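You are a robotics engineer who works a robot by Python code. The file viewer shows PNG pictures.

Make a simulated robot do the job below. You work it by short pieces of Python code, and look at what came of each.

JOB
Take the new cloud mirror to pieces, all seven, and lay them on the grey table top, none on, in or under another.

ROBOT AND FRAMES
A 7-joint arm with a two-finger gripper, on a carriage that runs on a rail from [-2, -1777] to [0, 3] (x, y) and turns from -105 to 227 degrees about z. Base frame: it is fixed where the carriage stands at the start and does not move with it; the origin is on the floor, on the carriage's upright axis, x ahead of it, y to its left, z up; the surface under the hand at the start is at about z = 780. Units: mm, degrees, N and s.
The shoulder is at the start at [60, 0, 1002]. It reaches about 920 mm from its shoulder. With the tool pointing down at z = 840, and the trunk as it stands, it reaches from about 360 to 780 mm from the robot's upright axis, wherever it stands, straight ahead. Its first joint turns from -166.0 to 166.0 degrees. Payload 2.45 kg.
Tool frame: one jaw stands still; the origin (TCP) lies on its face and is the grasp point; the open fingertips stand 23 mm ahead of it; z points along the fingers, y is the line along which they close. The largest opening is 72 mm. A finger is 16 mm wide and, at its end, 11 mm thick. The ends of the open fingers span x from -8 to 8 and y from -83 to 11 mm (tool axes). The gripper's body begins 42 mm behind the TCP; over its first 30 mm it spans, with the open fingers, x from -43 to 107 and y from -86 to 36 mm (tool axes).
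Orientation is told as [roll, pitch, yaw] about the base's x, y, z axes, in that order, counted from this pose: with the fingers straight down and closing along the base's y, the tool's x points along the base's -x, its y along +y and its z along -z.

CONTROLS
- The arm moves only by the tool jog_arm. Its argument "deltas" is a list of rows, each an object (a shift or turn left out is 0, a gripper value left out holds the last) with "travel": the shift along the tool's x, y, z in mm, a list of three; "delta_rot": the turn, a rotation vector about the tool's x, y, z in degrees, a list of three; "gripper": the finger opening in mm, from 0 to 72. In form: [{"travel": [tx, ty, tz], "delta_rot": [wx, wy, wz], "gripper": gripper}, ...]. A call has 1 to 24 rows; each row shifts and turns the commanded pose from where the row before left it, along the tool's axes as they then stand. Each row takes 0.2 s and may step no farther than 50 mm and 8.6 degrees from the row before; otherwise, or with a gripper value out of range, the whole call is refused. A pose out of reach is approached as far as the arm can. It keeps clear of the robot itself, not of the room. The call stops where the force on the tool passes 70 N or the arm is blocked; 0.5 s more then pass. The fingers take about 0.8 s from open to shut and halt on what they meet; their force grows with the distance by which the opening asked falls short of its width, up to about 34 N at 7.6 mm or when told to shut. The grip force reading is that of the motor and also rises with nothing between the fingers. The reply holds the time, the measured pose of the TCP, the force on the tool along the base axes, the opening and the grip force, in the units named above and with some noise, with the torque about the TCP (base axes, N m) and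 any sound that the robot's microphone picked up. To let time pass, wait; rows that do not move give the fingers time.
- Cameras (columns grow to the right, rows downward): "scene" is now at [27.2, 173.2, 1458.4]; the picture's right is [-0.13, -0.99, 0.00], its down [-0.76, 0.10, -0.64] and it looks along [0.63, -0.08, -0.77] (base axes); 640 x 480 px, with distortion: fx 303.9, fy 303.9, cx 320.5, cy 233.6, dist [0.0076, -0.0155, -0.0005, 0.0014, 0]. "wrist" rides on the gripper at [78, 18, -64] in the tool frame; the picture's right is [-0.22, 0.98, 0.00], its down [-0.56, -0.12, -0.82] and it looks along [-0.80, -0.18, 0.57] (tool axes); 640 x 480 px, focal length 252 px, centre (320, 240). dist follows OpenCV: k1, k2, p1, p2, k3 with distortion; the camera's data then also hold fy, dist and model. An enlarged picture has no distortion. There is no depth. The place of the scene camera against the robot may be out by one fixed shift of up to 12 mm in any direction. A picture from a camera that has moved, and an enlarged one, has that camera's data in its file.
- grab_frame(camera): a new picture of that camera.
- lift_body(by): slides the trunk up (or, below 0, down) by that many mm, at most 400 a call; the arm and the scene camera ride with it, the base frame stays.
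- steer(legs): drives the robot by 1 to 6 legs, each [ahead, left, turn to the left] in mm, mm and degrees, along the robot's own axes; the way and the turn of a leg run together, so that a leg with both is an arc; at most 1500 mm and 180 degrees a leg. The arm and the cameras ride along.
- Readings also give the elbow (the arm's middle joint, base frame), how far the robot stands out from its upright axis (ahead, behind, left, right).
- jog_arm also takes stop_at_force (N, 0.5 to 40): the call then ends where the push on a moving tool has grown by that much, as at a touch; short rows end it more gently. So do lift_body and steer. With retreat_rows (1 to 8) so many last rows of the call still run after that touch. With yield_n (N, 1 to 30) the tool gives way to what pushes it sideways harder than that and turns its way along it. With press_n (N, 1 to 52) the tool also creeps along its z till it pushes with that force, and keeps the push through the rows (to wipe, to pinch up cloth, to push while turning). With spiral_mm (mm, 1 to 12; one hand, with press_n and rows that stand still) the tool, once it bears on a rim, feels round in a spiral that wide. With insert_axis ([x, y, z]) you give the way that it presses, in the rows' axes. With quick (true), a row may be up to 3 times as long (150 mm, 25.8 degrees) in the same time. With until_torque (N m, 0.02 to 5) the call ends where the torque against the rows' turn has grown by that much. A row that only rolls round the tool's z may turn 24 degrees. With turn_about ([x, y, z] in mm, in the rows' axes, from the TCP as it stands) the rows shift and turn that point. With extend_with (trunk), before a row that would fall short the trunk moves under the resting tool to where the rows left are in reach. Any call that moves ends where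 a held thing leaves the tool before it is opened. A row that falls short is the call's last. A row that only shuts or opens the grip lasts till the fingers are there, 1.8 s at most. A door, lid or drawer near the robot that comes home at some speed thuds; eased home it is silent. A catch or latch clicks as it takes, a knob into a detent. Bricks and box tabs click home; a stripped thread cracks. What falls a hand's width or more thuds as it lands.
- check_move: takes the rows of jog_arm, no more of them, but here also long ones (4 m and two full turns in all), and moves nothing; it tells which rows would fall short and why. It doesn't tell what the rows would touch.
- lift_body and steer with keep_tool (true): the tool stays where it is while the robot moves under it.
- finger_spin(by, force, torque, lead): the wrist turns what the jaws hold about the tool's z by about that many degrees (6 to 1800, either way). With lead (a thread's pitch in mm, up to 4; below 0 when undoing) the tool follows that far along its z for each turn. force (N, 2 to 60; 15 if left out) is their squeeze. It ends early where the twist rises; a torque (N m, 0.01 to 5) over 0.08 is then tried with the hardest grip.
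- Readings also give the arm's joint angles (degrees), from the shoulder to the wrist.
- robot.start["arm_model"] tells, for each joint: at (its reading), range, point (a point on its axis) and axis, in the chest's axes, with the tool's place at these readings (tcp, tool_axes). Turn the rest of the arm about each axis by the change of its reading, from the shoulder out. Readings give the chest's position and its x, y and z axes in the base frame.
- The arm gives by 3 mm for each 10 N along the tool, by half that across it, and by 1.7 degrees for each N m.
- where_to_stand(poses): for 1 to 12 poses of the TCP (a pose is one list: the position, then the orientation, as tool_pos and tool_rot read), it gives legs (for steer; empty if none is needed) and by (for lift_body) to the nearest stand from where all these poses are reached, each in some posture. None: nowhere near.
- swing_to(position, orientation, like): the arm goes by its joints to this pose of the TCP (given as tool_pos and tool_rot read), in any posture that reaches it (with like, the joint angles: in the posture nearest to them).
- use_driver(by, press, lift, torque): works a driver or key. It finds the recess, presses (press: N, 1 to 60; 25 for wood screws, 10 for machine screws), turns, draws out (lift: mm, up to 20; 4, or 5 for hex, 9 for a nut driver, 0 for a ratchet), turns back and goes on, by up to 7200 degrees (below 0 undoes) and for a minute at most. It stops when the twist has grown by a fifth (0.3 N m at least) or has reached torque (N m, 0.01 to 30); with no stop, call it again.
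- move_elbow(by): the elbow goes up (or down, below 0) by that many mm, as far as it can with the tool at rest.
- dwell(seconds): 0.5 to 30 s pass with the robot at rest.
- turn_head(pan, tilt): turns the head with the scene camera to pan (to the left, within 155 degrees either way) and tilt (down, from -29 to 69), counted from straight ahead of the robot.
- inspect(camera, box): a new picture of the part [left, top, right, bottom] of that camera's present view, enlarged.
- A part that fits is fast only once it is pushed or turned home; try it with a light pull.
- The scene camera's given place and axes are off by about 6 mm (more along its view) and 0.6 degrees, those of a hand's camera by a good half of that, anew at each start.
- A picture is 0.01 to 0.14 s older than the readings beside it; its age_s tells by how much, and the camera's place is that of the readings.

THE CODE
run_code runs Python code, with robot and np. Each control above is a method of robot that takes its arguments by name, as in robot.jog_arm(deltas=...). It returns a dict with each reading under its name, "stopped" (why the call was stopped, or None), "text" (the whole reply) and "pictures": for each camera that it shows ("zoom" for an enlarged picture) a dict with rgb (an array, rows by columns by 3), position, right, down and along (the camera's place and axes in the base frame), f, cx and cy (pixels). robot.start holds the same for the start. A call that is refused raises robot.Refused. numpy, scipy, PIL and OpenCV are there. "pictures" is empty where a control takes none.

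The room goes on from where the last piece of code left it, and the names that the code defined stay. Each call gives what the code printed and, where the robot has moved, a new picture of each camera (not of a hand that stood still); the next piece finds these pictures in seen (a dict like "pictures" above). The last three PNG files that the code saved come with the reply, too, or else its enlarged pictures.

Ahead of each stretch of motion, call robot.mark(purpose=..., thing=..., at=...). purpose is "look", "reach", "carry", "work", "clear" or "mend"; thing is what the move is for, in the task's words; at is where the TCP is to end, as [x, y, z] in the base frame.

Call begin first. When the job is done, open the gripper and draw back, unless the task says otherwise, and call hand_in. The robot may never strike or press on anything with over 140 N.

Request:
begin()

```text
The code runs in /workdir/runs/start0.
time: 0.0
tool_pos: [475.2, 15.2, 1077.4]
tool_rot: [0.1, 0.0, 0.0]
force: [-0.1, 0.3, 0.1]
torque: [0.04, 0.01, 0.0]
grip_width: 72.0
finger_force: 0.0
joint angles: [3.1, 11.3, 5.9, 109.6, -20.4, 69.5, -15.8]
elbow: [176.6, -3.6, 1391.5]
trunk travel left (down, up): [-485.0, 105.0]
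robot x, y, heading: [0.0, -1.2, 0.0]
stands out: [529.0, 228.0, 227.0, 1988.0]
chest position: [0.4, -0.7, 1001.0]
chest axes: [[1.0, 0.0, 0.0], [0.0, 1.0, 0.0], [0.0, 0.0, 1.0]]
head pan, tilt: [-7.4, 50.5]
at 0 s; pictures: scene, wrist
```

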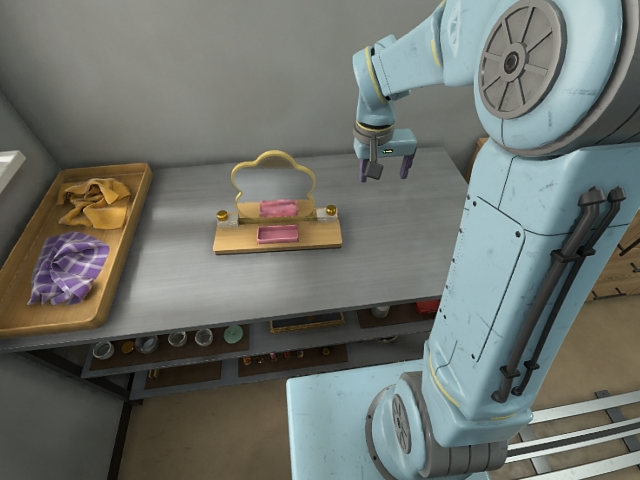

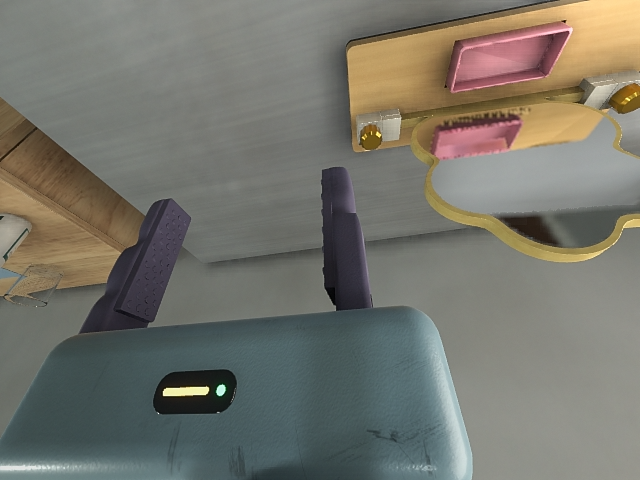

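```python
print(robot.start.keys())
for k,v in robot.start.items():
    if k!='pictures': print(k, v)
for k,v in robot.start['pictures'].items():
    print(k,{a:b for a,b in v.items() if a!='rgb'})
r1=robot.inspect(camera='scene',box=[200,140,360,260])
r2=robot.inspect(camera='wrist',box=[330,60,490,180])
r3=robot.inspect(camera='wrist',box=[480,10,640,130])
```

```text
dict_keys(['stopped', 'text', 'time', 'tool_pos', 'tool_rot', 'force', 'torque', 'grip_width', 'finger_force', 'joint angles', 'elbow', 'trunk travel left (down, up)', 'robot x, y, heading', 'stands out', 'chest position', 'chest axes', 'head pan, tilt', 'pictures', 'arm_model'])
stopped None
text time: 0.0
tool_pos: [475.2, 15.2, 1077.4]
tool_rot: [0.1, 0.0, 0.0]
force: [-0.1, 0.3, 0.1]
torque: [0.04, 0.01, 0.0]
grip_width: 72.0
finger_force: 0.0
joint angles: [3.1, 11.3, 5.9, 109.6, -20.4, 69.5, -15.8]
elbow: [176.6, -3.6, 1391.5]
trunk travel left (down, up): [-485.0, 105.0]
robot x, y, heading: [0.0, -1.2, 0.0]
stands out: [529.0, 228.0, 227.0, 1988.0]
chest position: [0.4, -0.7, 1001.0]
chest axes: [[1.0, 0.0, 0.0], [0.0, 1.0, 0.0], [0.0, 0.0, 1.0]]
head pan, tilt: [-7.4, 50.5]
time 0.0
tool_pos [475.2, 15.2, 1077.4]
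tool_rot [0.1, 0.0, 0.0]
force [-0.1, 0.3, 0.1]
torque [0.04, 0.01, 0.0]
grip_width 72.0
finger_force 0.0
joint angles [3.1, 11.3, 5.9, 109.6, -20.4, 69.5, -15.8]
elbow [176.6, -3.6, 1391.5]
trunk travel left (down, up) [-485.0, 105.0]
robot x, y, heading [0.0, -1.2, 0.0]
stands out [529.0, 228.0, 227.0, 1988.0]
chest position [0.4, -0.7, 1001.0]
chest axes [[1.0, 0.0, 0.0], [0.0, 1.0, 0.0], [0.0, 0.0, 1.0]]
head pan, tilt [-7.4, 50.5]
arm_model {'at': [3.07, 11.29, 5.91, 109.58, -20.42, 69.51, -15.76], 'range': [[-164.0, 164.0], [-84.0, 118.0], [-147.0, 147.0], [2.0, 147.0], [-164.0, 164.0], [-164.0, 164.0], [-172.0, 172.0]], 'point': [[60.0, 0.0, -168.4], [60.0, 0.0, 0.0], [83.8, -1.3, 119.4], [176.9, -2.3, 390.6], [285.4, 3.2, 370.3], [474.4, 14.5, 257.4], [474.4, 14.6, 187.4]], 'axis': [[0.0, 0.0, -1.0], [0.0536, 0.9986, 0.0], [0.1955, -0.0105, 0.9806], [-0.0474, 0.9987, 0.0201], [0.8573, 0.051, -0.5122], [0.2355, 0.8338, -0.4993], [0.0004, 0.0009, -1.0]], 'slides': [False, False, False, False, False, False, False], 'tcp': [474.4, 14.7, 75.8], 'tool_axes': [[-1.0, 0.0, -0.0004], [0.0, 1.0, 0.0009], [0.0004, 0.0009, -1.0]]}
scene {'position': array([  27.2,  173.2, 1458.4]), 'right': array([-0.1294, -0.9916,  0.    ]), 'down': array([-0.7647,  0.0998, -0.6367]), 'along': array([ 0.6313, -0.0824, -0.7711]), 'f': 303.9, 'cx': 320.5, 'cy': 233.6, 'fy': 303.9, 'dist': array([ 0.0076, -0.0155, -0.0005,  0.0014,  0.    ]), 'model': 'radial', 'age_s': 0.091}
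wrist {'position': array([ 395.6,   32.4, 1140.3]), 'right': array([ 0.217 ,  0.9761, -0.001 ]), 'down': array([ 0.5599, -0.1236,  0.8192]), 'along': array([ 0.7996, -0.1783, -0.5735]), 'f': 252.1, 'cx': 320.0, 'cy': 240.0, 'age_s': 0.079}
at 0 s; pictures: 002_zoom.png, 003_zoom.png, 004_zoom.png
```

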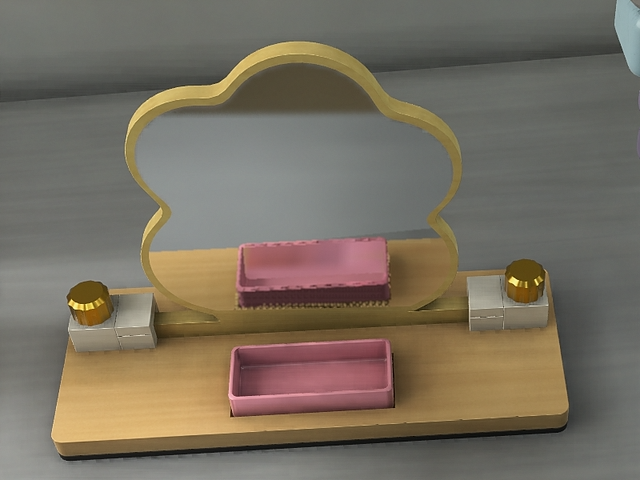

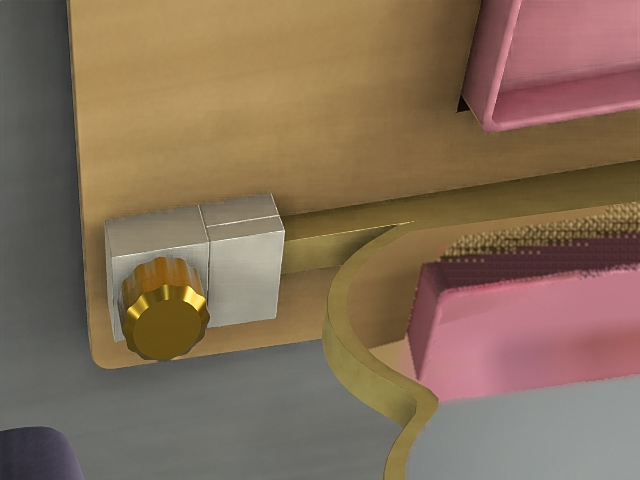

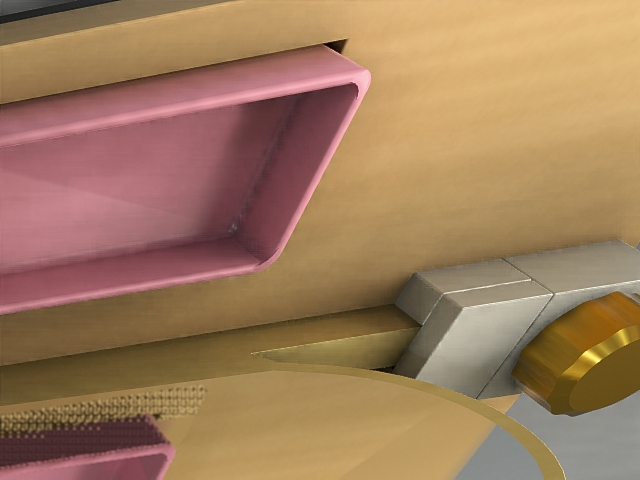

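```python
from PIL import Image
import cv2
P={}
def zoom(cam,box,name):
    r=robot.inspect(camera=cam,box=box)
    p=r['pictures']['zoom']; P[name]=p
    Image.fromarray(p['rgb']).save(name+'.png')
    print(name,{a:b for a,b in p.items() if a!='rgb'})
    return p
P['s0']=r1['pictures']['zoom'];P['w0']=r2['pictures']['zoom'];P['w1']=r3['pictures']['zoom']
zoom('scene',[205,200,265,245],'sL')
zoom('scene',[295,195,355,240],'sR')
zoom('scene',[245,210,309,258],'sT')
```

```text
sL {'position': array([  27.2,  173.2, 1458.4]), 'right': array([-0.1294, -0.9916,  0.    ]), 'down': array([-0.7647,  0.0998, -0.6367]), 'along': array([ 0.6313, -0.0824, -0.7711]), 'f': 3239.6, 'cx': 1231.8, 'cy': 357.8, 'age_s': 0.091}
sR {'position': array([  27.2,  173.2, 1458.4]), 'right': array([-0.1294, -0.9916,  0.    ]), 'down': array([-0.7647,  0.0998, -0.6367]), 'along': array([ 0.6313, -0.0824, -0.7711]), 'f': 3239.6, 'cx': 272.3, 'cy': 411.5, 'age_s': 0.091}
sT {'position': array([  27.2,  173.2, 1458.4]), 'right': array([-0.1294, -0.9916,  0.    ]), 'down': array([-0.7647,  0.0998, -0.6367]), 'along': array([ 0.6313, -0.0824, -0.7711]), 'f': 3037.7, 'cx': 755.3, 'cy': 236.0, 'age_s': 0.091}
at 0 s; pictures: sL.png, sR.png, sT.png
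```

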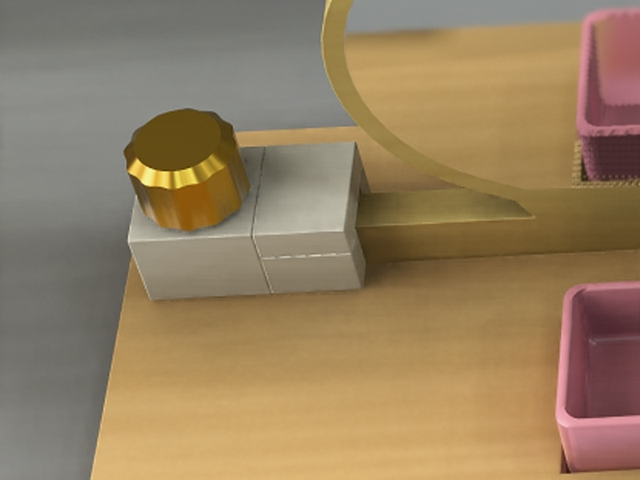

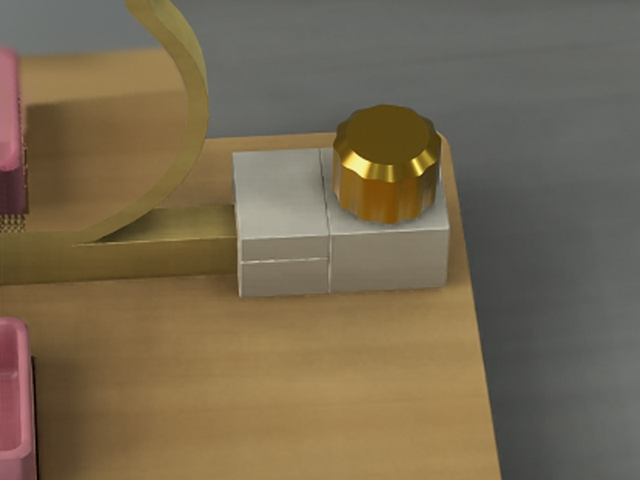

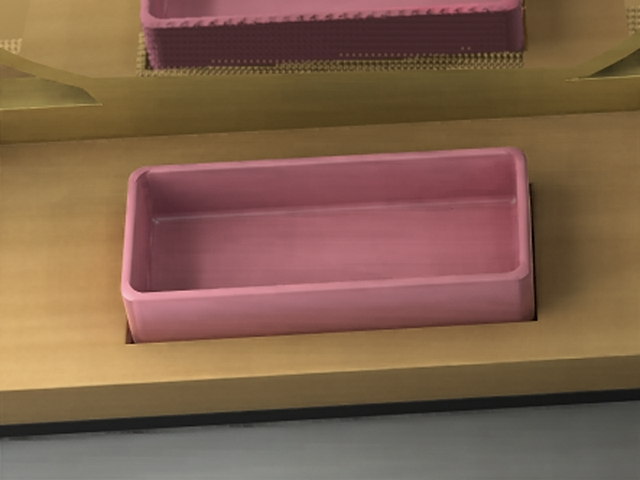

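```python
def ray(p,u,v):
    if 'dist' in p and p.get('dist') is not None:
        K=np.array([[p['f'],0,p['cx']],[0,p.get('fy',p['f']),p['cy']],[0,0,1]])
        x,y=cv2.undistortPoints(np.array([[[u,v]]],float),K,np.array(p['dist']))[0,0]
    else:
        x=(u-p['cx'])/p['f'];y=(v-p['cy'])/p['f']
    d=np.array(p['along'])+x*np.array(p['right'])+y*np.array(p['down'])
    return np.array(p['position'],float),d/np.linalg.norm(d)
def tri(*obs):
    A=np.zeros((3,3));b=np.zeros(3);R=[]
    for p,u,v in obs:
        o,d=ray(P[p] if isinstance(p,str) else p,u,v);M=np.eye(3)-np.outer(d,d);A+=M;b+=M@o;R.append((o,M))
    X=np.linalg.solve(A,b)
    return X.round(1),[round(float(np.linalg.norm(M@(X-o))),1) for o,M in R]
def onz(p,u,v,z):
    o,d=ray(P[p] if isinstance(p,str) else p,u,v);return (o+d*(z-o[2])/d[2]).round(1)
def proj(p,X):
    p=P[p] if isinstance(p,str) else p
    d=np.array(X,float)-p['position'];z=d@p['along']
    return np.array([p['cx']+p['f']*(d@p['right'])/z,p['cy']+p['f']*(d@p['down'])/z])
print('R clamp top FL',tri(('sR',240,237),('w0',283,229)))
print('R clamp top FR',tri(('sR',448,228),('w0',112,257)))
print('R clamp top BL',tri(('sR',233,153),('w0',277,318)))
print('R clamp bot FL',tri(('sR',241,296),('w0',272,194)))
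print('R clamp bot FR',tri(('sR',446,286),('w0',105,220)))
print('R knob top',tri(('sR',387,135),('w0',164,329)))
print('L clamp top FR',tri(('sL',354,229),('w1',464,308)))
print('L clamp bot FR',tri(('sL',361,288),('w1',415,272)))
print('L clamp top Fmid',tri(('sL',254,234),('w1',552,294)))
print('L clamp bot Fmid',tri(('sL',271,292),('w1',503,259)))
print('L clamp bot FL',tri(('sL',151,299),('w1',620,240)))
print('L knob top',tri(('sL',178,140),('w1',615,370)))
print('pocket FL',tri(('sT',125,343),('w1',349,39)))
print('tray top FL',tri(('sT',125,297),('w1',368,72)))
print('tray top BL',tri(('sT',133,169),('w1',268,269)))
print('tray top BR',tri(('sT',523,149),('w0',484,129)))
zoom('wrist',[400,90,640,270],'wM')
zoom('wrist',[330,0,490,120],'wB')
zoom('scene',[225,143,325,218],'sM')
```

```text
R clamp top FL (array([596.7, 101.5, 825.5]), [8.7, 8.7])
R clamp top FR (array([587.8,  46.9, 833.3]), [8.2, 8.2])
R clamp top BL (array([632.4, 100.3, 820.7]), [7.7, 7.7])
R clamp bot FL (array([595.8, 101.6, 804. ]), [8.2, 8.2])
R clamp bot FR (array([586.4,  46.7, 812.6]), [8.1, 8.1])
R knob top (array([612.4,  60.4, 843. ]), [8.4, 8.4])
L clamp top FR (array([610.5, 325. , 823.3]), [7.7, 7.7])
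L clamp bot FR (array([613. , 328.1, 796.3]), [8.5, 8.5])
L clamp top Fmid (array([614.4, 351.5, 819.9]), [8.3, 8.3])
L clamp bot Fmid (array([614.3, 352. , 796.8]), [8.4, 8.4])
L clamp bot FL (array([616.3, 383.8, 796.3]), [8.4, 8.4])
L knob top (array([632.6, 368.2, 837.7]), [8.9, 8.9])
pocket FL (array([541. , 273.5, 800.6]), [8.5, 8.5])
tray top FL (array([543.3, 271. , 816.8]), [8.7, 8.7])
tray top BL (array([591.5, 270.2, 813.8]), [8.2, 8.2])
tray top BR (array([581.7, 160.9, 818.5]), [8.1, 8.1])
wM {'position': array([ 395.6,   32.4, 1140.3]), 'right': array([ 0.217 ,  0.9761, -0.001 ]), 'down': array([ 0.5599, -0.1236,  0.8192]), 'along': array([ 0.7996, -0.1783, -0.5735]), 'f': 672.3, 'cx': -213.3, 'cy': 400.0, 'age_s': 0.079}
wB {'position': array([ 395.6,   32.4, 1140.3]), 'right': array([ 0.217 ,  0.9761, -0.001 ]), 'down': array([ 0.5599, -0.1236,  0.8192]), 'along': array([ 0.7996, -0.1783, -0.5735]), 'f': 1008.5, 'cx': -40.0, 'cy': 960.0, 'age_s': 0.079}
sM {'position': array([  27.2,  173.2, 1458.4]), 'right': array([-0.1294, -0.9916,  0.    ]), 'down': array([-0.7647,  0.0998, -0.6367]), 'along': array([ 0.6313, -0.0824, -0.7711]), 'f': 1942.6, 'cx': 611.1, 'cy': 579.3, 'age_s': 0.091}
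at 0 s; pictures: wM.png, wB.png, sM.png
```

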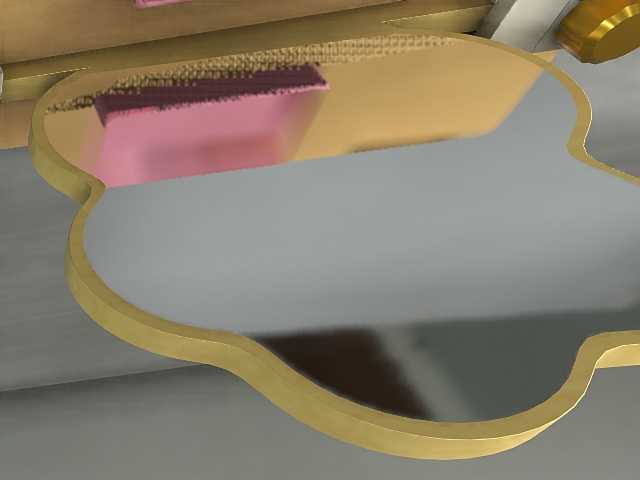

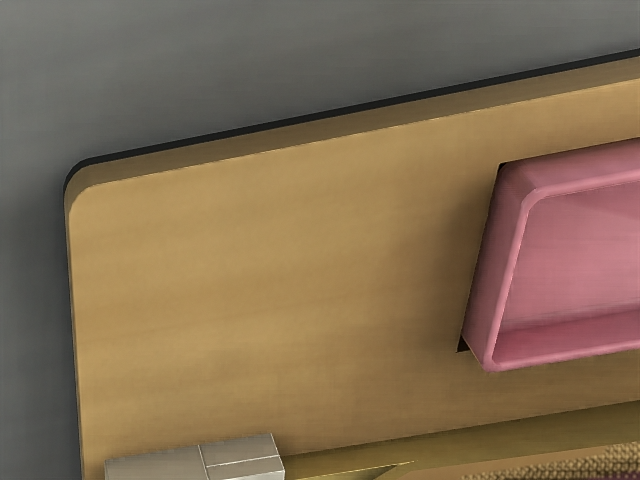

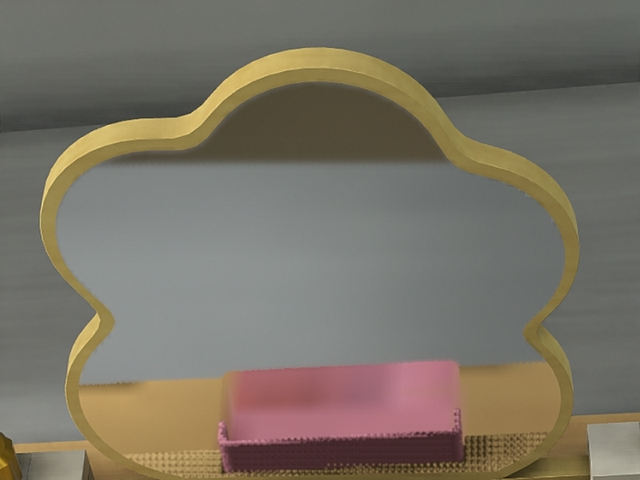

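```python
zoom('scene',[330,105,440,187],'sG')
zoom('wrist',[270,150,410,255],'wF')
zoom('wrist',[100,185,240,290],'wF2')
```

```text
sG {'position': array([  27.2,  173.2, 1458.4]), 'right': array([-0.1294, -0.9916,  0.    ]), 'down': array([-0.7647,  0.0998, -0.6367]), 'along': array([ 0.6313, -0.0824, -0.7711]), 'f': 1770.8, 'cx': -54.7, 'cy': 749.5, 'age_s': 0.091}
wF {'position': array([ 395.6,   32.4, 1140.3]), 'right': array([ 0.217 ,  0.9761, -0.001 ]), 'down': array([ 0.5599, -0.1236,  0.8192]), 'along': array([ 0.7996, -0.1783, -0.5735]), 'f': 1152.5, 'cx': 228.6, 'cy': 411.4, 'age_s': 0.079}
wF2 {'position': array([ 395.6,   32.4, 1140.3]), 'right': array([ 0.217 ,  0.9761, -0.001 ]), 'down': array([ 0.5599, -0.1236,  0.8192]), 'along': array([ 0.7996, -0.1783, -0.5735]), 'f': 1152.5, 'cx': 1005.7, 'cy': 251.4, 'age_s': 0.079}
at 0 s; pictures: sG.png, wF.png, wF2.png
```

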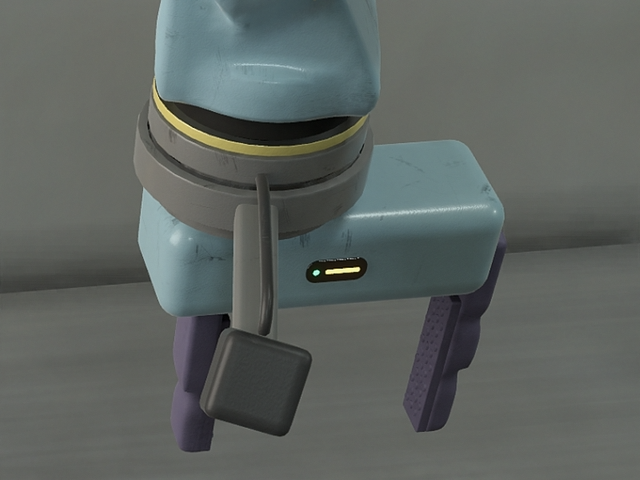

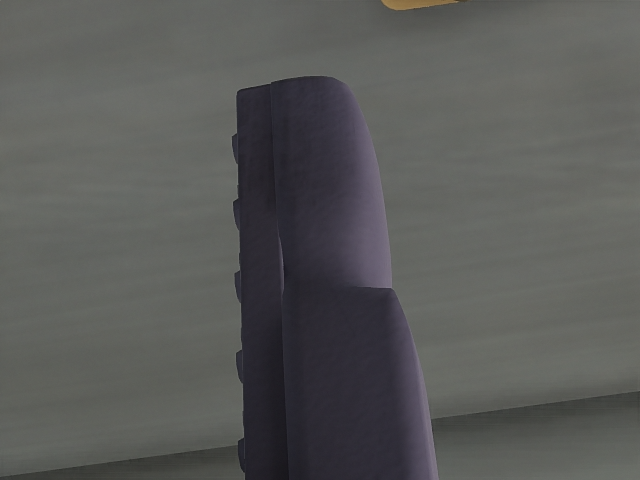

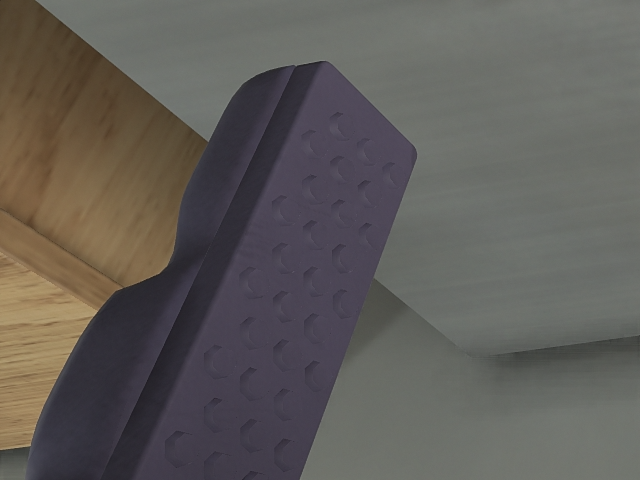

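```python
from scipy.spatial.transform import Rotation as Rot
R0=np.diag([-1.,1,-1])
def Rtool(rpy): return Rot.from_euler('xyz',rpy,degrees=True).as_matrix()@R0
def rpy_of(R): return Rot.from_matrix(R@R0.T).as_euler('xyz',degrees=True)
T=np.array(robot.start['tool_pos']);R=Rtool(robot.start['tool_rot'])
for q in [(8,0,23),(-8,0,23),(8,11,23),(8,-72,23),(-8,-72,23),(8,-83,23),(78,18,-64)]:
    X=T+R@np.array(q)
    print(q,proj('sG',X).round(),proj('wF',X).round(),proj('wF2',X).round())
print(R.T@(P['wF']['position']-T))
print('LED',tri(('sG',316,272),(robot.start['pictures']['wrist'],220.5,390)))
X,_=tri(('sG',316,272),(robot.start['pictures']['wrist'],220.5,390));print(R.T@(X-T))
for i in range(4):
    r=robot.grab_frame(camera='wrist');print(r['text'], r['pictures']['wrist']['position'])
```

```text
(8, 0, 23) [238. 470.] [217. 115.] [994. -45.]
(-8, 0, 23) [228. 439.] [251. 231.] [1028.   71.]
(8, 11, 23) [207. 473.] [332.  95.] [1109.  -65.]
(8, -72, 23) [443. 452.] [-443.  229.] [334.  69.]
(-8, -72, 23) [429. 422.] [-350.  323.] [427. 163.]
(8, -83, 23) [474. 450.] [-532.  245.] [245.  85.]
(78, 18, -64) [275. 405.] [2539. 4355.] [3316. 4195.]
[ 79.6         17.30975496 -62.86988455]
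LED (array([ 4.5790e+02, -1.0000e-01,  1.1367e+03]), [4.8, 4.8])
[ 17.3        -15.19647872 -59.3266132 ]
taken [ 395.6   32.4 1140.3]
taken [ 395.6   32.4 1140.3]
taken [ 395.6   32.4 1140.3]
taken [ 395.6   32.4 1140.3]
at 0 s; pictures: none, as the robot has not moved
```

```python
from scipy.optimize import least_squares
camof=lambda n:'s' if n.startswith('s') else 'w'
par0=dict(x0=615,y0=205,yaw=-4,a=165,b=133,c=110,w=17,zt=822,zb=798,k=149,zk=840,
          pu=57,pv0=-80,pv1=-28,zr=815,
          stx=0,sty=0,stz=0,srx=0,sry=0,srz=0,wtx=0,wty=0,wtz=0,wrx=0,wry=0,wrz=0)
def corr(p,c,q):
    A=np.stack([p['right'],p['down'],p['along']],1)
    t=np.array([q[c+'t'+a] for a in 'xyz']);r=np.array([q[c+'r'+a] for a in 'xyz'])
    A2=A@Rot.from_rotvec(r,degrees=True).as_matrix()
    o=dict(p);o['position']=np.array(p['position'])+A@t;o['right'],o['down'],o['along']=A2.T
    return o
def L(q,u,v,z):
    a=np.radians(q['yaw']);return np.array([q['x0']+v*np.cos(a)-u*np.sin(a),q['y0']+v*np.sin(a)+u*np.cos(a),z])
OBS=[('-c,-w,zt',[('sR',240,237),('w0',283,229)]),
('-a,-w,zt',[('sR',448,228),('w0',112,257)]),
('-c,w,zt',[('sR',233,153),('w0',277,318)]),
('-a,w,zt',[('w0',114,341)]),
('-b,-w,zt',[('sR',329,233),('w0',209,241)]),
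('-b,-w,zb',[('sR',329,292),('w0',199,205)]),
('-c,-w,zb',[('sR',241,296),('w0',272,194)]),
('-a,-w,zb',[('sR',446,286),('w0',105,220)]),
('-k,0,zk',[('sR',387,135),('w0',164,329)]),
('c,-w,zt',[('sL',345,230),('w1',464,308)]),
('c,w,zt',[('sL',356,142)]),
('c,-w,zb',[('sL',361,288),('w1',415,272)]),
('b,-w,zt',[('sL',254,234),('w1',552,294)]),
('b,w,zt',[('sL',265,147)]),
('b,-w,zb',[('sL',271,292),('w1',503,259)]),
('a,-w,zb',[('sL',151,299),('w1',620,240)]),
('a,-w,zt',[('sL',129,240)]),
('k,0,zk',[('sL',178,140)]),
('pu,pv0,zb',[('sT',125,343),('w1',349,39)]),
('-pu,pv0,zb',[('sT',537,320),('wB',499,164)]),
('-pu,pv1,zb',[('sT',532,183),('wB',457,352)]),
]
T0=np.array([475.0,14.6,1077.1])
FIX=[(T0+R@np.array([8,0,23]),[('sG',209,450),('wF',237,90)]),
     (T0+R@np.array([8,-72,23]),[('sG',416,432),('wF2',328,60)]),
     (T0+R@np.array([-8,-72,23]),[('sG',403,402),('wF2',419,152)])]
def perp(p,u,v,X):
    o,d=ray(p,u,v);e=X-o;e=e-d*(e@d);return e
def fit(verbose=True):
    global Q
    names=list(par0)
    def res(x):
        q=dict(zip(names,x));out=[];C={}
        def cam(n):
            if n not in C:
                C[n]=corr(P[n],camof(n),q)
            return C[n]
        for ex,obs in OBS:
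            X=L(q,*eval(ex,{},q))
            for n,u,v in obs: out+=list(perp(cam(n),u,v,X)/0.4)
        for X,obs in FIX:
            for n,u,v in obs: out+=list(perp(cam(n),u,v,X)/1.0)
        for a in 'xyz': out+=[q['st'+a]/7,q['sr'+a]/0.5,q['wt'+a]/2.5,q['wr'+a]/0.3]
        return np.array(out)
    s=least_squares(res,[par0[n] for n in names]);Q=dict(zip(names,s.x))
    sd=np.sqrt(np.diag(np.linalg.pinv(s.jac.T@s.jac)))
    if verbose: print('rms',np.sqrt(np.mean(s.fun**2)).round(2),'max',np.abs(s.fun).max().round(2));print(', '.join(f'{n}={v:.2f}±{e:.1f}' for n,v,e in zip(names,s.x,sd)))
    return s
s=fit()
def C(n): return corr(P[n],camof(n),Q)
def loc(X):
    a=np.radians(Q['yaw']);d=np.array(X[:2])-[Q['x0'],Q['y0']]
    return np.array([-d[0]*np.sin(a)+d[1]*np.cos(a),d[0]*np.cos(a)+d[1]*np.sin(a),X[2]]).round(1)
def onv(n,u,v,vv):
    o,d=ray(C(n),u,v);a=np.radians(Q['yaw']);nn=np.array([np.cos(a),np.sin(a),0]);X0=L(Q,0,vv,0)
    return loc(o+d*((X0-o)@nn)/(d@nn))
def tl(*obs):
    X,e=tri(*[(C(n),u,v) for n,u,v in obs]);return loc(X),e
print('bar front bottom',loc(onz(C('sR'),236,273,Q['zb'])),loc(onz(C('sL'),366,263,Q['zb'])))
print('bar top front R',tl(('sR',76,243),('w0',413,222)),'L',tl(('sL',534,216),('w1',252,354)))
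print('notch R',tl(('sM',525,331),('wM',105,187)),'L',tl(('sM',115,322),('wM',568,150)))
print('tray',tl(('sT',125,297),('w1',368,72)),tl(('sT',133,169),('w1',268,269)),tl(('sT',523,149),('w0',484,129)))
```

```text
code6:59: RuntimeWarning: invalid value encountered in sqrt
  sd=np.sqrt(np.diag(np.linalg.pinv(s.jac.T@s.jac)))
rms 0.48 max 1.54
x0=610.87±3.4, y0=203.81±2.3, yaw=-3.28±0.2, a=164.03±1.9, b=132.93±1.6, c=109.64±1.3, w=15.51±0.2, zt=830.47±4.2, zb=807.87±4.4, k=149.06±1.8, zk=850.16±4.0, pu=54.76±0.7, pv0=-80.26±1.0, pv1=-31.89±0.5, zr=9748.95±nan, stx=7.55±3.0, sty=5.39±2.8, stz=5.24±5.6, srx=-0.12±0.2, sry=0.37±0.2, srz=-0.06±0.2, wtx=-1.84±0.8, wty=1.34±0.8, wtz=1.70±1.6, wrx=0.00±0.2, wry=0.27±0.2, wrz=0.45±0.2
bar front bottom [-109.    -7.1  807.9] [109.5  -7.  807.9]
bar top front R (array([-67. ,  -7. , 823.1]), [0.1, 0.1]) L (array([ 63.7,  -5.6, 821.1]), [0.0, 0.0])
notch R (array([-83.2,  -8.3, 911.1]), [0.4, 0.4]) L (array([ 77.2,  -7.2, 924.6]), [0.4, 0.4])
tray (array([ 52.4, -77.9, 823.9]), [0.3, 0.3]) (array([ 53. , -32.6, 823.5]), [0.1, 0.1]) (array([-52.9, -34.9, 825.9]), [0.2, 0.2])
at 0 s; pictures: none, as the robot has not moved
```

```python
del par0['zr']
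s=fit(False)
for uv in [(40,222),(65,392),(100,318),(190,136),(315,68),(452,150),(578,250),(537,331),(571,410)]:
    print(uv,onv('sM',*uv,-7))
print('top back',onv('sM',315,47,7), onv('wM',440,459,7), onv('wM',470,438,-7))
zb=Q['zb']
print('base',[loc(onz(C('s0'),*uv,zb)) for uv in [(51,441),(569,414),(547,269),(300,430)]])
print('base bottom front',onv('s0',300,448,-92),onv('s0',300,441,-92),onv('sT',300,372,-92),onv('sT',300,408,-92),onv('sT',300,419,-92))
print('base front wB',loc(onz(C('wB'),300,149,zb)),onv('wB',300,121,-92),onv('wB',300,114,-92))
print('knob R',onv('sR',333,160,0),onv('sR',441,155,0),onv('sR',387,222,-12.5),onv('sR',387,180,-12.5))
P['sAll']=robot.start['pictures']['scene'];P['wAll']=robot.start['pictures']['wrist']
zt=zb-20
for uv in [(153,168),(443,146),(468,186),(440,295),(105,338),(0,348),(100,326),(130,250)]:
    print(uv,onz(C('sAll'),*uv,zt))
print(onz(C('wAll'),206,262,zt),onz(C('wAll'),0,97,zt))
print(tri((C('sAll'),443,146),(C('wAll'),206,262)))
```

```text
(40, 222) [ 95.1  -7.  976.4]
(65, 392) [104.4  -7.  888. ]
(100, 318) [ 82.6  -7.  927.3]
(190, 136) [  34.    -7.  1012.6]
(315, 68) [ -13.7   -7.  1039.3]
(452, 150) [ -59.3   -7.  1001.3]
(578, 250) [-105.1   -7.   950.8]
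(537, 331) [-88.2  -7.  909.1]
(571, 410) [-101.5   -7.   862.8]
top back [ -13.2    7.  1038.2] [ -15.3    7.  1038.2] [ -15.8   -7.  1039.1]
base [array([170.4, -92. , 807.9]), array([-170.3,  -94.1,  807.9]), array([-170.4,   41.2,  807.9]), array([  8.4, -94.6, 807.9])]
base bottom front [ 11.  -92.  784.4] [ 10.1 -92.  792.3] [  8.6 -92.  806.2] [ 10.3 -92.  790.3] [ 10.9 -92.  785.3]
base front wB [-108.6  -92.5  807.9] [-104.4  -92.   786.6] [-103.4  -92.   781.4]
knob R [-134.9   -0.   841.9] [-163.2    0.   841.7] [-148.2  -12.5  830.6] [-147.6  -12.5  846.5]
(153, 168) [926.3 619.9 787.9]
(443, 146) [ 923.3 -415.6  787.9]
(468, 186) [ 702.  -411.2  787.9]
(440, 295) [ 337.  -171.7  787.9]
(105, 338) [331.1 600.  787.9]
(0, 348) [334.7 825.8 787.9]
(100, 326) [361.3 619.7 787.9]
(130, 250) [574.2 607.2 787.9]
[ 920.8 -406.6  787.9] [ 467.2 -419.8  787.9]
(array([ 958.1, -437.9,  762.5]), [0.2, 0.2])
at 0 s; pictures: none, as the robot has not moved
```

```python
X,e=tri((C('sG'),316,272),(C('wAll'),220.5,390));print('LED',R.T@(X-T0),e)
zoom('scene',[300,20,520,185],'sH')
def ontx(n,u,v,x):
    o,d=ray(C(n),u,v);o=R.T@(o-T0);d=R.T@d;return (o+d*(x-o[0])/d[0]).round(1)
for nm,uv,x in [('body bot front',(330,308),25),('body top front',(430,212),25),('body top back',(420,142),-25),('ring L',(134,150),0),('ring R',(374,150),0),('ring front bot',(300,232),40),('link L',(156,60),0),('link R',(381,90),0),('fin',(173,350),0),('fin2',(480,330),0),('fin3',(505,255),0),('cam',(312,355),90),('cam',(200,405),90)]:
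    print(nm,ontx('sG',*uv,x))
def box(x0,x1,y0,y1,z0,z1,st=4):
    g=np.stack(np.meshgrid(*[np.linspace(a,b,max(2,int(abs(b-a)/st)+1)) for a,b in [(x0,x1),(y0,y1),(z0,z1)]],indexing='ij'),-1)
    m=np.zeros(g.shape[:3],bool);m[[0,-1]]=1;m[:,[0,-1]]=1;m[:,:,[0,-1]]=1
    return g[m]
def cyl(r,z0,z1,st=5):
    return np.array([[r*np.cos(a),r*np.sin(a),z] for a in np.linspace(0,2*np.pi,60) for z in np.linspace(z0,z1,int(abs(z1-z0)/st)+1)])
def hand(w):
    return np.vstack([box(-8,8,0,11,0,23),box(-9,9,0,16,-42,0),box(-8,8,-w-11,-w,0,23),box(-9,9,-w-16,-w,-42,0),
      box(-26,26,-86,36,-80,-42),cyl(43,-88,-68),cyl(40,-125,-88),cyl(50,-230,-125),box(66,107,-3,40,-92,-48),box(40,80,5,25,-85,-68)])
im=P['sH']['rgb'].copy()
for q in hand(72)[::3]:
    u,v=proj(C('sH'),T0+R@q);cv2.circle(im,(int(u),int(v)),0,(255,0,0),-1)
Image.fromarray(im).save('ov.png')
# mirror outline from the picture
im=P['sM']['rgb'].copy()
pts=[(150,478),(105,466),(75,430),(65,392),(74,350),(97,316),(60,280),(40,222),(55,178),(110,147),(190,134),(230,92),(315,68),(400,92),(452,150),(520,172),(563,208),(578,250),(568,295),(537,331),(563,370),(571,410),(556,450)]
OUT=np.array([onv('sM',*p,-7)[[0,2]] for p in pts]);print(OUT.tolist())
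for p in pts: cv2.circle(im,p,2,(255,0,0),-1)
Image.fromarray(im).save('ov2.png')
```

```text
LED [ 24.4        -17.69787118 -58.53097774] [0.8, 0.8]
sH {'position': array([  27.2,  173.2, 1458.4]), 'right': array([-0.1294, -0.9916,  0.    ]), 'down': array([-0.7647,  0.0998, -0.6367]), 'along': array([ 0.6313, -0.0824, -0.7711]), 'f': 879.4, 'cx': 60.7, 'cy': 620.0, 'age_s': 0.091}
body bot front [ 25.  -25.1 -44.9]
body top front [ 25.  -49.3 -76.4]
body top back [-25.  -63.9 -67.3]
ring L [  0.   34.3 -87.4]
ring R [  0.  -38.8 -81.9]
ring front bot [ 40.   -5.3 -83.5]
link L [   0.    30.5 -115. ]
link R [   0.   -36.9 -101.3]
fin [  0.   14.7 -13.7]
fin2 [  0.  -88.8 -11.9]
fin3 [  0.  -89.8 -40.9]
cam [ 90.    4.2 -80.5]
cam [ 90.   32.7 -66.7]
[[79.6, 834.3], [96.9, 843.2], [104.9, 865.8], [104.4, 888.0], [96.0, 911.0], [83.5, 928.4], [93.8, 947.7], [95.1, 976.4], [85.3, 996.4], [63.0, 1009.2], [33.8, 1013.4], [17.1, 1030.8], [-13.7, 1039.3], [-42.4, 1027.8], [-59.3, 1001.3], [-83.8, 989.9], [-99.6, 971.9], [-105.1, 950.8], [-101.0, 927.7], [-88.2, 909.1], [-98.4, 886.5], [-101.5, 862.8], [-94.7, 838.7]]
at 0 s; pictures: sH.png, ov.png, ov2.png
```

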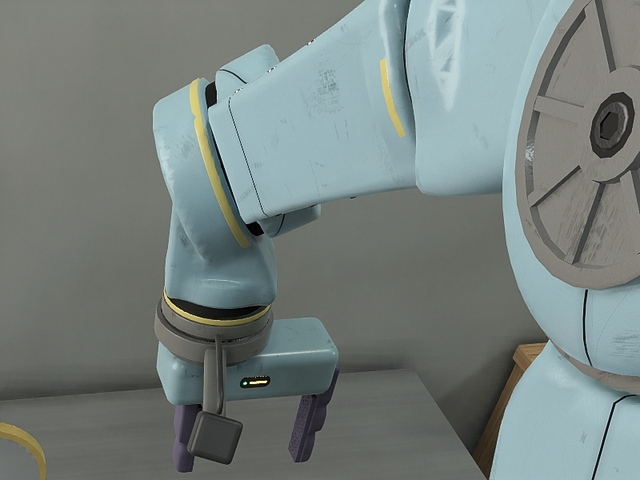

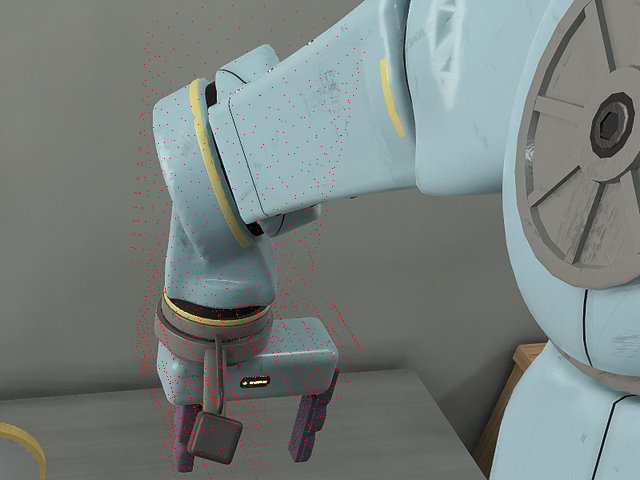

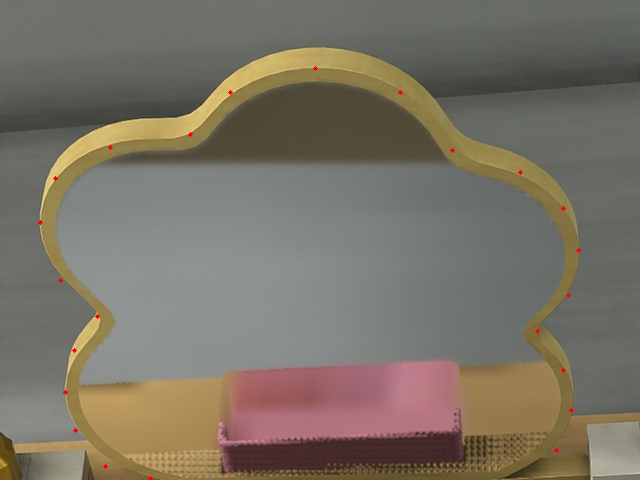

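```python
from scipy.ndimage import distance_transform_edt
from scipy.interpolate import CubicSpline
def mk_sdf():
    global SDF,OUTD
    segs=[OUT[0:6],OUT[5:11],OUT[10:15],OUT[14:20],OUT[19:]];o=[]
    for sg in segs:
        t=np.r_[0,np.cumsum(np.linalg.norm(np.diff(sg,axis=0),axis=1))];o.append(CubicSpline(t,sg)(np.linspace(0,t[-1],25)))
    OUTD=np.vstack(o+[[[-67,823],[-132,823],[-132,808],[132,808],[132,823],[64,823]]])-[0,807.9]
    m=np.zeros((800,800),np.uint8);cv2.fillPoly(m,[(OUTD+[400,200]).round().astype(np.int32)],1)
    SDF=distance_transform_edt(1-m)-distance_transform_edt(m)
mk_sdf()
def mclear(W):
    a=np.radians(Q['yaw']);d=W[:,:2]-[Q['x0'],Q['y0']]
    u=-d[:,0]*np.sin(a)+d[:,1]*np.cos(a);v=d[:,0]*np.cos(a)+d[:,1]*np.sin(a)
    s=SDF[np.clip((W[:,2]-Q['zb']+200).round().astype(int),0,799),np.clip((u+400).round().astype(int),0,799)];t=np.abs(v)-7
    return float(np.where((s>0)|(t>0),np.hypot(np.maximum(s,0),np.maximum(t,0)),np.maximum(s,t)).min())
def Rz(a): return Rot.from_euler('z',a,degrees=True).as_matrix()
def Ry(a): return Rot.from_euler('y',a,degrees=True).as_matrix()
def Rx(a): return Rot.from_euler('x',a,degrees=True).as_matrix()
def Rg(yaw,beta): return Rz(yaw)@R0@Ry(-beta)   # beta>0: hand leans to its camera side
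def kpose(c,yaw,beta,half,tipd=0):
    # c: place of the middle between fingertips
    Rr=Rg(yaw,beta);return np.array(c)-Rr@np.array([0,-half,23-tipd]),Rr
AM=robot.start['arm_model'];CH=np.array(robot.start['chest position']);CA=np.eye(3)
AX=np.array(AM['axis']);AX/=np.linalg.norm(AX,axis=1)[:,None];PT=np.array(AM['point']);RG=np.array(AM['range'])
def fk(q):
    Rr=CA.copy();t=CH.copy();ps=[];ax=[]
    for i in range(7):
        ps.append(Rr@PT[i]+t);ax.append(Rr@AX[i])
        Ri=Rot.from_rotvec(AX[i]*np.radians(q[i]-AM['at'][i])).as_matrix()
        t=t+Rr@(PT[i]-Ri@PT[i]);Rr=Rr@Ri
    return Rr@np.array(AM['tcp'])+t,Rr@np.array(AM['tool_axes']).T,np.array(ps),np.array(ax)
def ik(p,Rr,q):
    q=np.array(q,float)
    for it in range(200):
        p1,R1,ps,ax=fk(q);e=np.r_[p-p1,200*Rot.from_matrix(Rr@R1.T).as_rotvec()]
        if np.linalg.norm(e)<.2: break
        J=np.vstack([np.cross(ax,p1-ps).T,200*ax.T]);e2=e*min(1,20/np.linalg.norm(e))
        q=np.clip(q+np.degrees(J.T@np.linalg.solve(J@J.T+10*np.eye(6),e2)),RG[:,0],RG[:,1])
    return q,np.linalg.norm(e)
np.set_printoptions(suppress=True,linewidth=200)
H=hand(38)
for sgn,yc in [(-1,90),(1,-90)]:
    c=L(Q,sgn*Q['k'],0,Q['zt']+5)
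    for beta in [0,10,15,20,25]:
        out=[]
        for d in range(-90,91,15):
            p,Rr=kpose(c,yc+Q['yaw']+d,beta,18);out.append(round(mclear(p+H@Rr.T)))
        print(sgn,beta,out)
    q=AM['at']
    for d in ([-60,-30,0,30,60] if sgn<0 else [60,30,0,-30,-60]):
        q,e=ik(*kpose(c,yc+Q['yaw']+d,18,18),q);print('   ',d,q.round(),round(e,1))
```

```text
-1 0 [-6, -7, -7, -7, -6, -2, 3, 7, 9, 2, -6, -7, -5]
-1 10 [-7, -6, -1, 5, 11, 16, 20, 18, 15, 14, 7, -4, -7]
-1 15 [-7, -1, 6, 13, 16, 18, 21, 19, 16, 15, 13, 0, -7]
-1 20 [-3, 5, 13, 14, 16, 18, 21, 19, 16, 15, 13, 6, -6]
-1 25 [2, 10, 13, 14, 16, 19, 22, 20, 17, 15, 13, 10, -3]
    -60 [  4.  40.  13. 111. -11.  15. -20.] 0.0
    -30 [ 20.  44.  31. 108. -23.  25. -48.] 0.1
    0 [ 29.  51.  42. 102. -34.  42. -78.] 0.0
    30 [  30.   56.   47.   94.  -44.   61. -110.] 0.0
    60 [  27.   60.   49.   87.  -53.   77. -141.] 0.0
1 0 [-6, -7, -5, -4, -1, 2, 7, 11, 12, 3, -6, -7, -5]
1 10 [-6, -6, 4, 13, 15, 17, 20, 18, 15, 14, 5, -6, -7]
1 15 [-5, -1, 10, 14, 16, 18, 21, 19, 16, 15, 10, -2, -7]
1 20 [-4, 4, 13, 14, 16, 18, 21, 19, 16, 15, 13, 4, -6]
1 25 [-3, 10, 13, 14, 16, 19, 22, 20, 17, 15, 13, 10, -3]
    60 [-42.  59.  -8.  66. -29.  59.  64.] 0.0
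    30 [-43.  65. -15.  53. -27.  78.  80.] 0.1
    0 [-41.  71. -20.  39. -25.  98.  95.] 0.0
    -30 [-38.  76. -24.  28. -23. 115. 113.] 0.0
    -60 [-36.  75. -25.  32. -15. 115. 138.] 0.0
at 0 s; pictures: none, as the robot has not moved
```

```python
from scipy.spatial.transform import Slerp
from scipy.ndimage import gaussian_filter1d
CMD=dict(p=T0.copy(),R=R0.copy(),g=72.0);LAST=robot.start
def dense(wps,start=None,blend=0):
    s0=start or CMD
    W=[(np.array(s0['p'],float),s0['R'],s0['g'])]
    for w in wps: W.append((np.array(w[0],float),w[1] if w[1] is not None else W[-1][1],w[2] if len(w)>2 and w[2] is not None else W[-1][2]))
    D=[]
    for a,b in zip(W,W[1:]):
        ang=np.degrees(Rot.from_matrix(b[1]@a[1].T).magnitude());n=max(2,int(max(np.linalg.norm(b[0]-a[0]),ang*5)))
        t=np.linspace(0,1,n+1)[(1 if D else 0):]
        qq=Slerp([0,1],Rot.from_matrix([a[1],b[1]]))(t).as_quat()
        D+=list(np.c_[a[0]+np.outer(t,b[0]-a[0]),qq,a[2]+t*(b[2]-a[2])])
    D=np.array(D)
    for i in range(1,len(D)):
        if D[i,3:7]@D[i-1,3:7]<0: D[i,3:7]*=-1
    if blend:
        n=min(len(D)-1,int(4*blend));E=np.vstack([2*D[0]-D[n:0:-1],D,2*D[-1]-D[-2:-n-2:-1]]);E=gaussian_filter1d(E,blend,axis=0,truncate=n/blend)[n:-n];E[0]=D[0];E[-1]=D[-1];D=E
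    return D
def plan(wps,step=38,blend=0,start=None,ramp=2):
    D=dense(wps,start,blend);Rr=Rot.from_quat(D[:,3:7])
    ds=np.maximum(np.linalg.norm(np.diff(D[:,:3],axis=0),axis=1),5*np.degrees((Rr[1:]*Rr[:-1].inv()).magnitude()))+1e-6
    S=np.r_[0,np.cumsum(ds)];n=1
    while True:
        w=np.minimum(1,np.minimum(np.arange(1,n+1),np.arange(n,0,-1))/(ramp+1))
        if w.sum()*step>=S[-1]: break
        n+=1
    s=np.minimum(np.cumsum(w)/w.sum()*S[-1],S[-1]);sl=Slerp(S,Rr)
    return [(np.array([np.interp(x,S,D[:,i]) for i in range(3)]),sl(x).as_matrix(),float(np.interp(x,S,D[:,7]))) for x in s]
def rows_of(path,start=None):
    s0=start or CMD;p,Rr,g=s0['p'],s0['R'],s0['g'];rows=[]
    for i,(p2,R2,g2) in enumerate(path):
        row=dict(travel=(Rr.T@(p2-p)).round(3).tolist(),delta_rot=Rot.from_matrix(Rr.T@R2).as_rotvec(degrees=True).round(4).tolist())
        gend=path[-1][2]
        if abs(g2-gend)<3.5: g2=gend
        if abs(g2-g)>=3.5 or (g2==gend and abs(g2-g)>.01): row['gripper']=round(float(np.clip(g2,0,72)),1);g=g2
        rows.append(row);p,Rr=p2,R2
    return rows
def show(r):
    print({k:r[k] for k in ['time','tool_pos','tool_rot','force','torque','grip_width','finger_force','joint angles','stopped']},'| cmd',CMD['p'].round(1),rpy_of(CMD['R']).round(1))
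    known=('time','tool_','force:','torque','grip_w','finger_f','joint an','elbow','trunk tr','robot x','stands','chest','head')
    ex=[l for l in r['text'].split('\n') if not l.startswith(known)]
    if ex: print('   ',ex)
def run(path,quiet=False,**kw):
    global LAST
    for i in range(0,len(path),24):
        ch=path[i:i+24];r=robot.jog_arm(deltas=rows_of(ch),**kw);LAST=r
        if r['stopped']:
            CMD.update(p=np.array(r['tool_pos']),R=Rtool(r['tool_rot']));show(r);return r
        CMD.update(p=ch[-1][0].copy(),R=ch[-1][1].copy(),g=ch[-1][2])
    if not quiet: show(r)
    return r
def check(path,start=None,q=None):
    mc=[];zc=[];q=LAST['joint angles'] if q is None else q;em=0
    for p,Rr,g in path:
        W=p+hand(max(g,28))@Rr.T;mc.append(round(mclear(W)));zc.append(round(W[:,2].min()));q,e=ik(p,Rr,q);em=max(em,e)
    print('n',len(path),'mirror',mc,'lowest',min(zc),'q',q.round(),'ikerr',round(em,1))
    if start is None: print(robot.check_move(deltas=rows_of(path[::max(1,(len(path)+22)//23)]+[path[-1]]))['text'])
cR=L(Q,-Q['k'],0,Q['zt']+5)
yR=90+Q['yaw']
path=plan([(*kpose(cR+[0,-5,60],yR-58,20,20),40)])
check(path)
robot.mark(purpose='reach',thing='right gold knob of the cloud mirror',at=kpose(cR,yR-58,20,14)[0].round(1).tolist())
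r=run(path)
P['wA']=robot.grab_frame(camera='wrist')['pictures']['wrist']
print(proj(C('wA'),cR))
```

```text
n 8 mirror [151, 131, 103, 77, 55, 38, 25, 19] lowest 893 q [  8.  33.  16. 111.  -8.  21. -28.] ikerr 0.2
every row is in reach
{'time': 2.1, 'tool_pos': [587.4, 63.5, 917.7], 'tool_rot': [0.1, -20.2, 28.9], 'force': [0.1, -0.3, 0.6], 'torque': [0.04, 0.02, 0.01], 'grip_width': 40.0, 'finger_force': 0.1, 'joint angles': [8.4, 33.3, 16.7, 111.0, -7.5, 21.4, -28.2], 'stopped': None} | cmd [585.8  63.8 917.1] [  0.  -20.   28.7]
    ["joints allow a turn about the tool's z of: [280.0, -190.0]"]
[283.31666274  85.51876366]
at 2 s; pictures: scene, wrist
```

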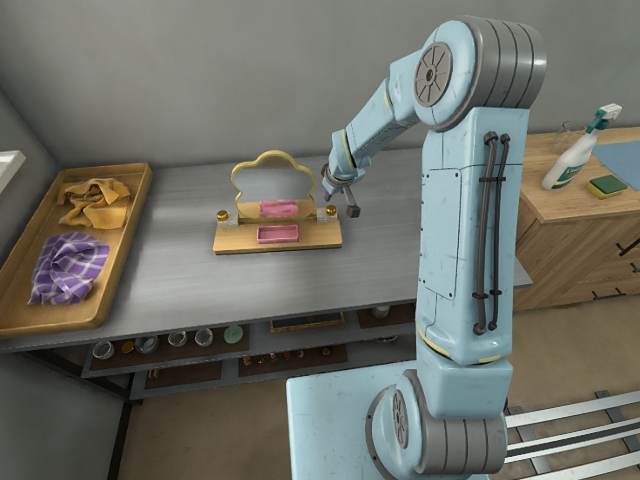

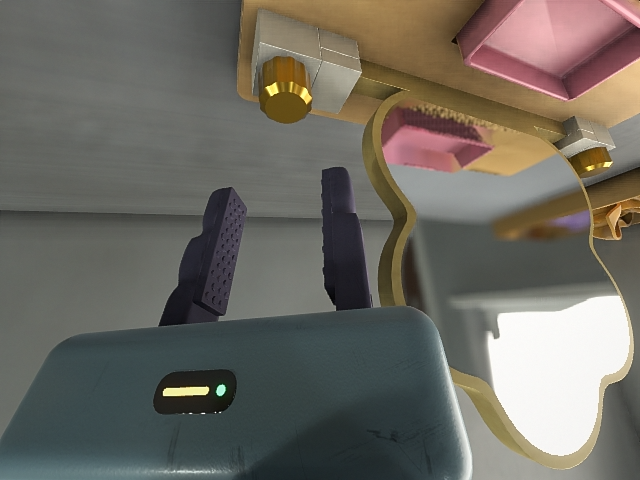

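```python
zoom('wrist',[220,0,400,135],'wA1')
zoom('wrist',[520,95,640,185],'wA2')
zoom('scene',[295,155,385,223],'sA')
```

```text
wA1 {'position': array([494.9,  33.5, 949.7]), 'right': array([-0.294 ,  0.9527,  0.0774]), 'down': array([0.2733, 0.0063, 0.9619]), 'along': array([ 0.9159,  0.304 , -0.2622]), 'f': 896.4, 'cx': 355.6, 'cy': 853.3, 'age_s': 0.079}
wA2 {'position': array([494.9,  33.5, 949.7]), 'right': array([-0.294 ,  0.9527,  0.0774]), 'down': array([0.2733, 0.0063, 0.9619]), 'along': array([ 0.9159,  0.304 , -0.2622]), 'f': 1344.6, 'cx': -1066.7, 'cy': 773.3, 'age_s': 0.079}
sA {'position': array([  27.2,  172.9, 1458.5]), 'right': array([-0.1294, -0.9916, -0.0002]), 'down': array([-0.7647,  0.0999, -0.6366]), 'along': array([ 0.6313, -0.0822, -0.7712]), 'f': 2147.4, 'cx': 182.3, 'cy': 554.7, 'age_s': 0.091}
at 2 s; pictures: wA1.png, wA2.png, sA.png
```

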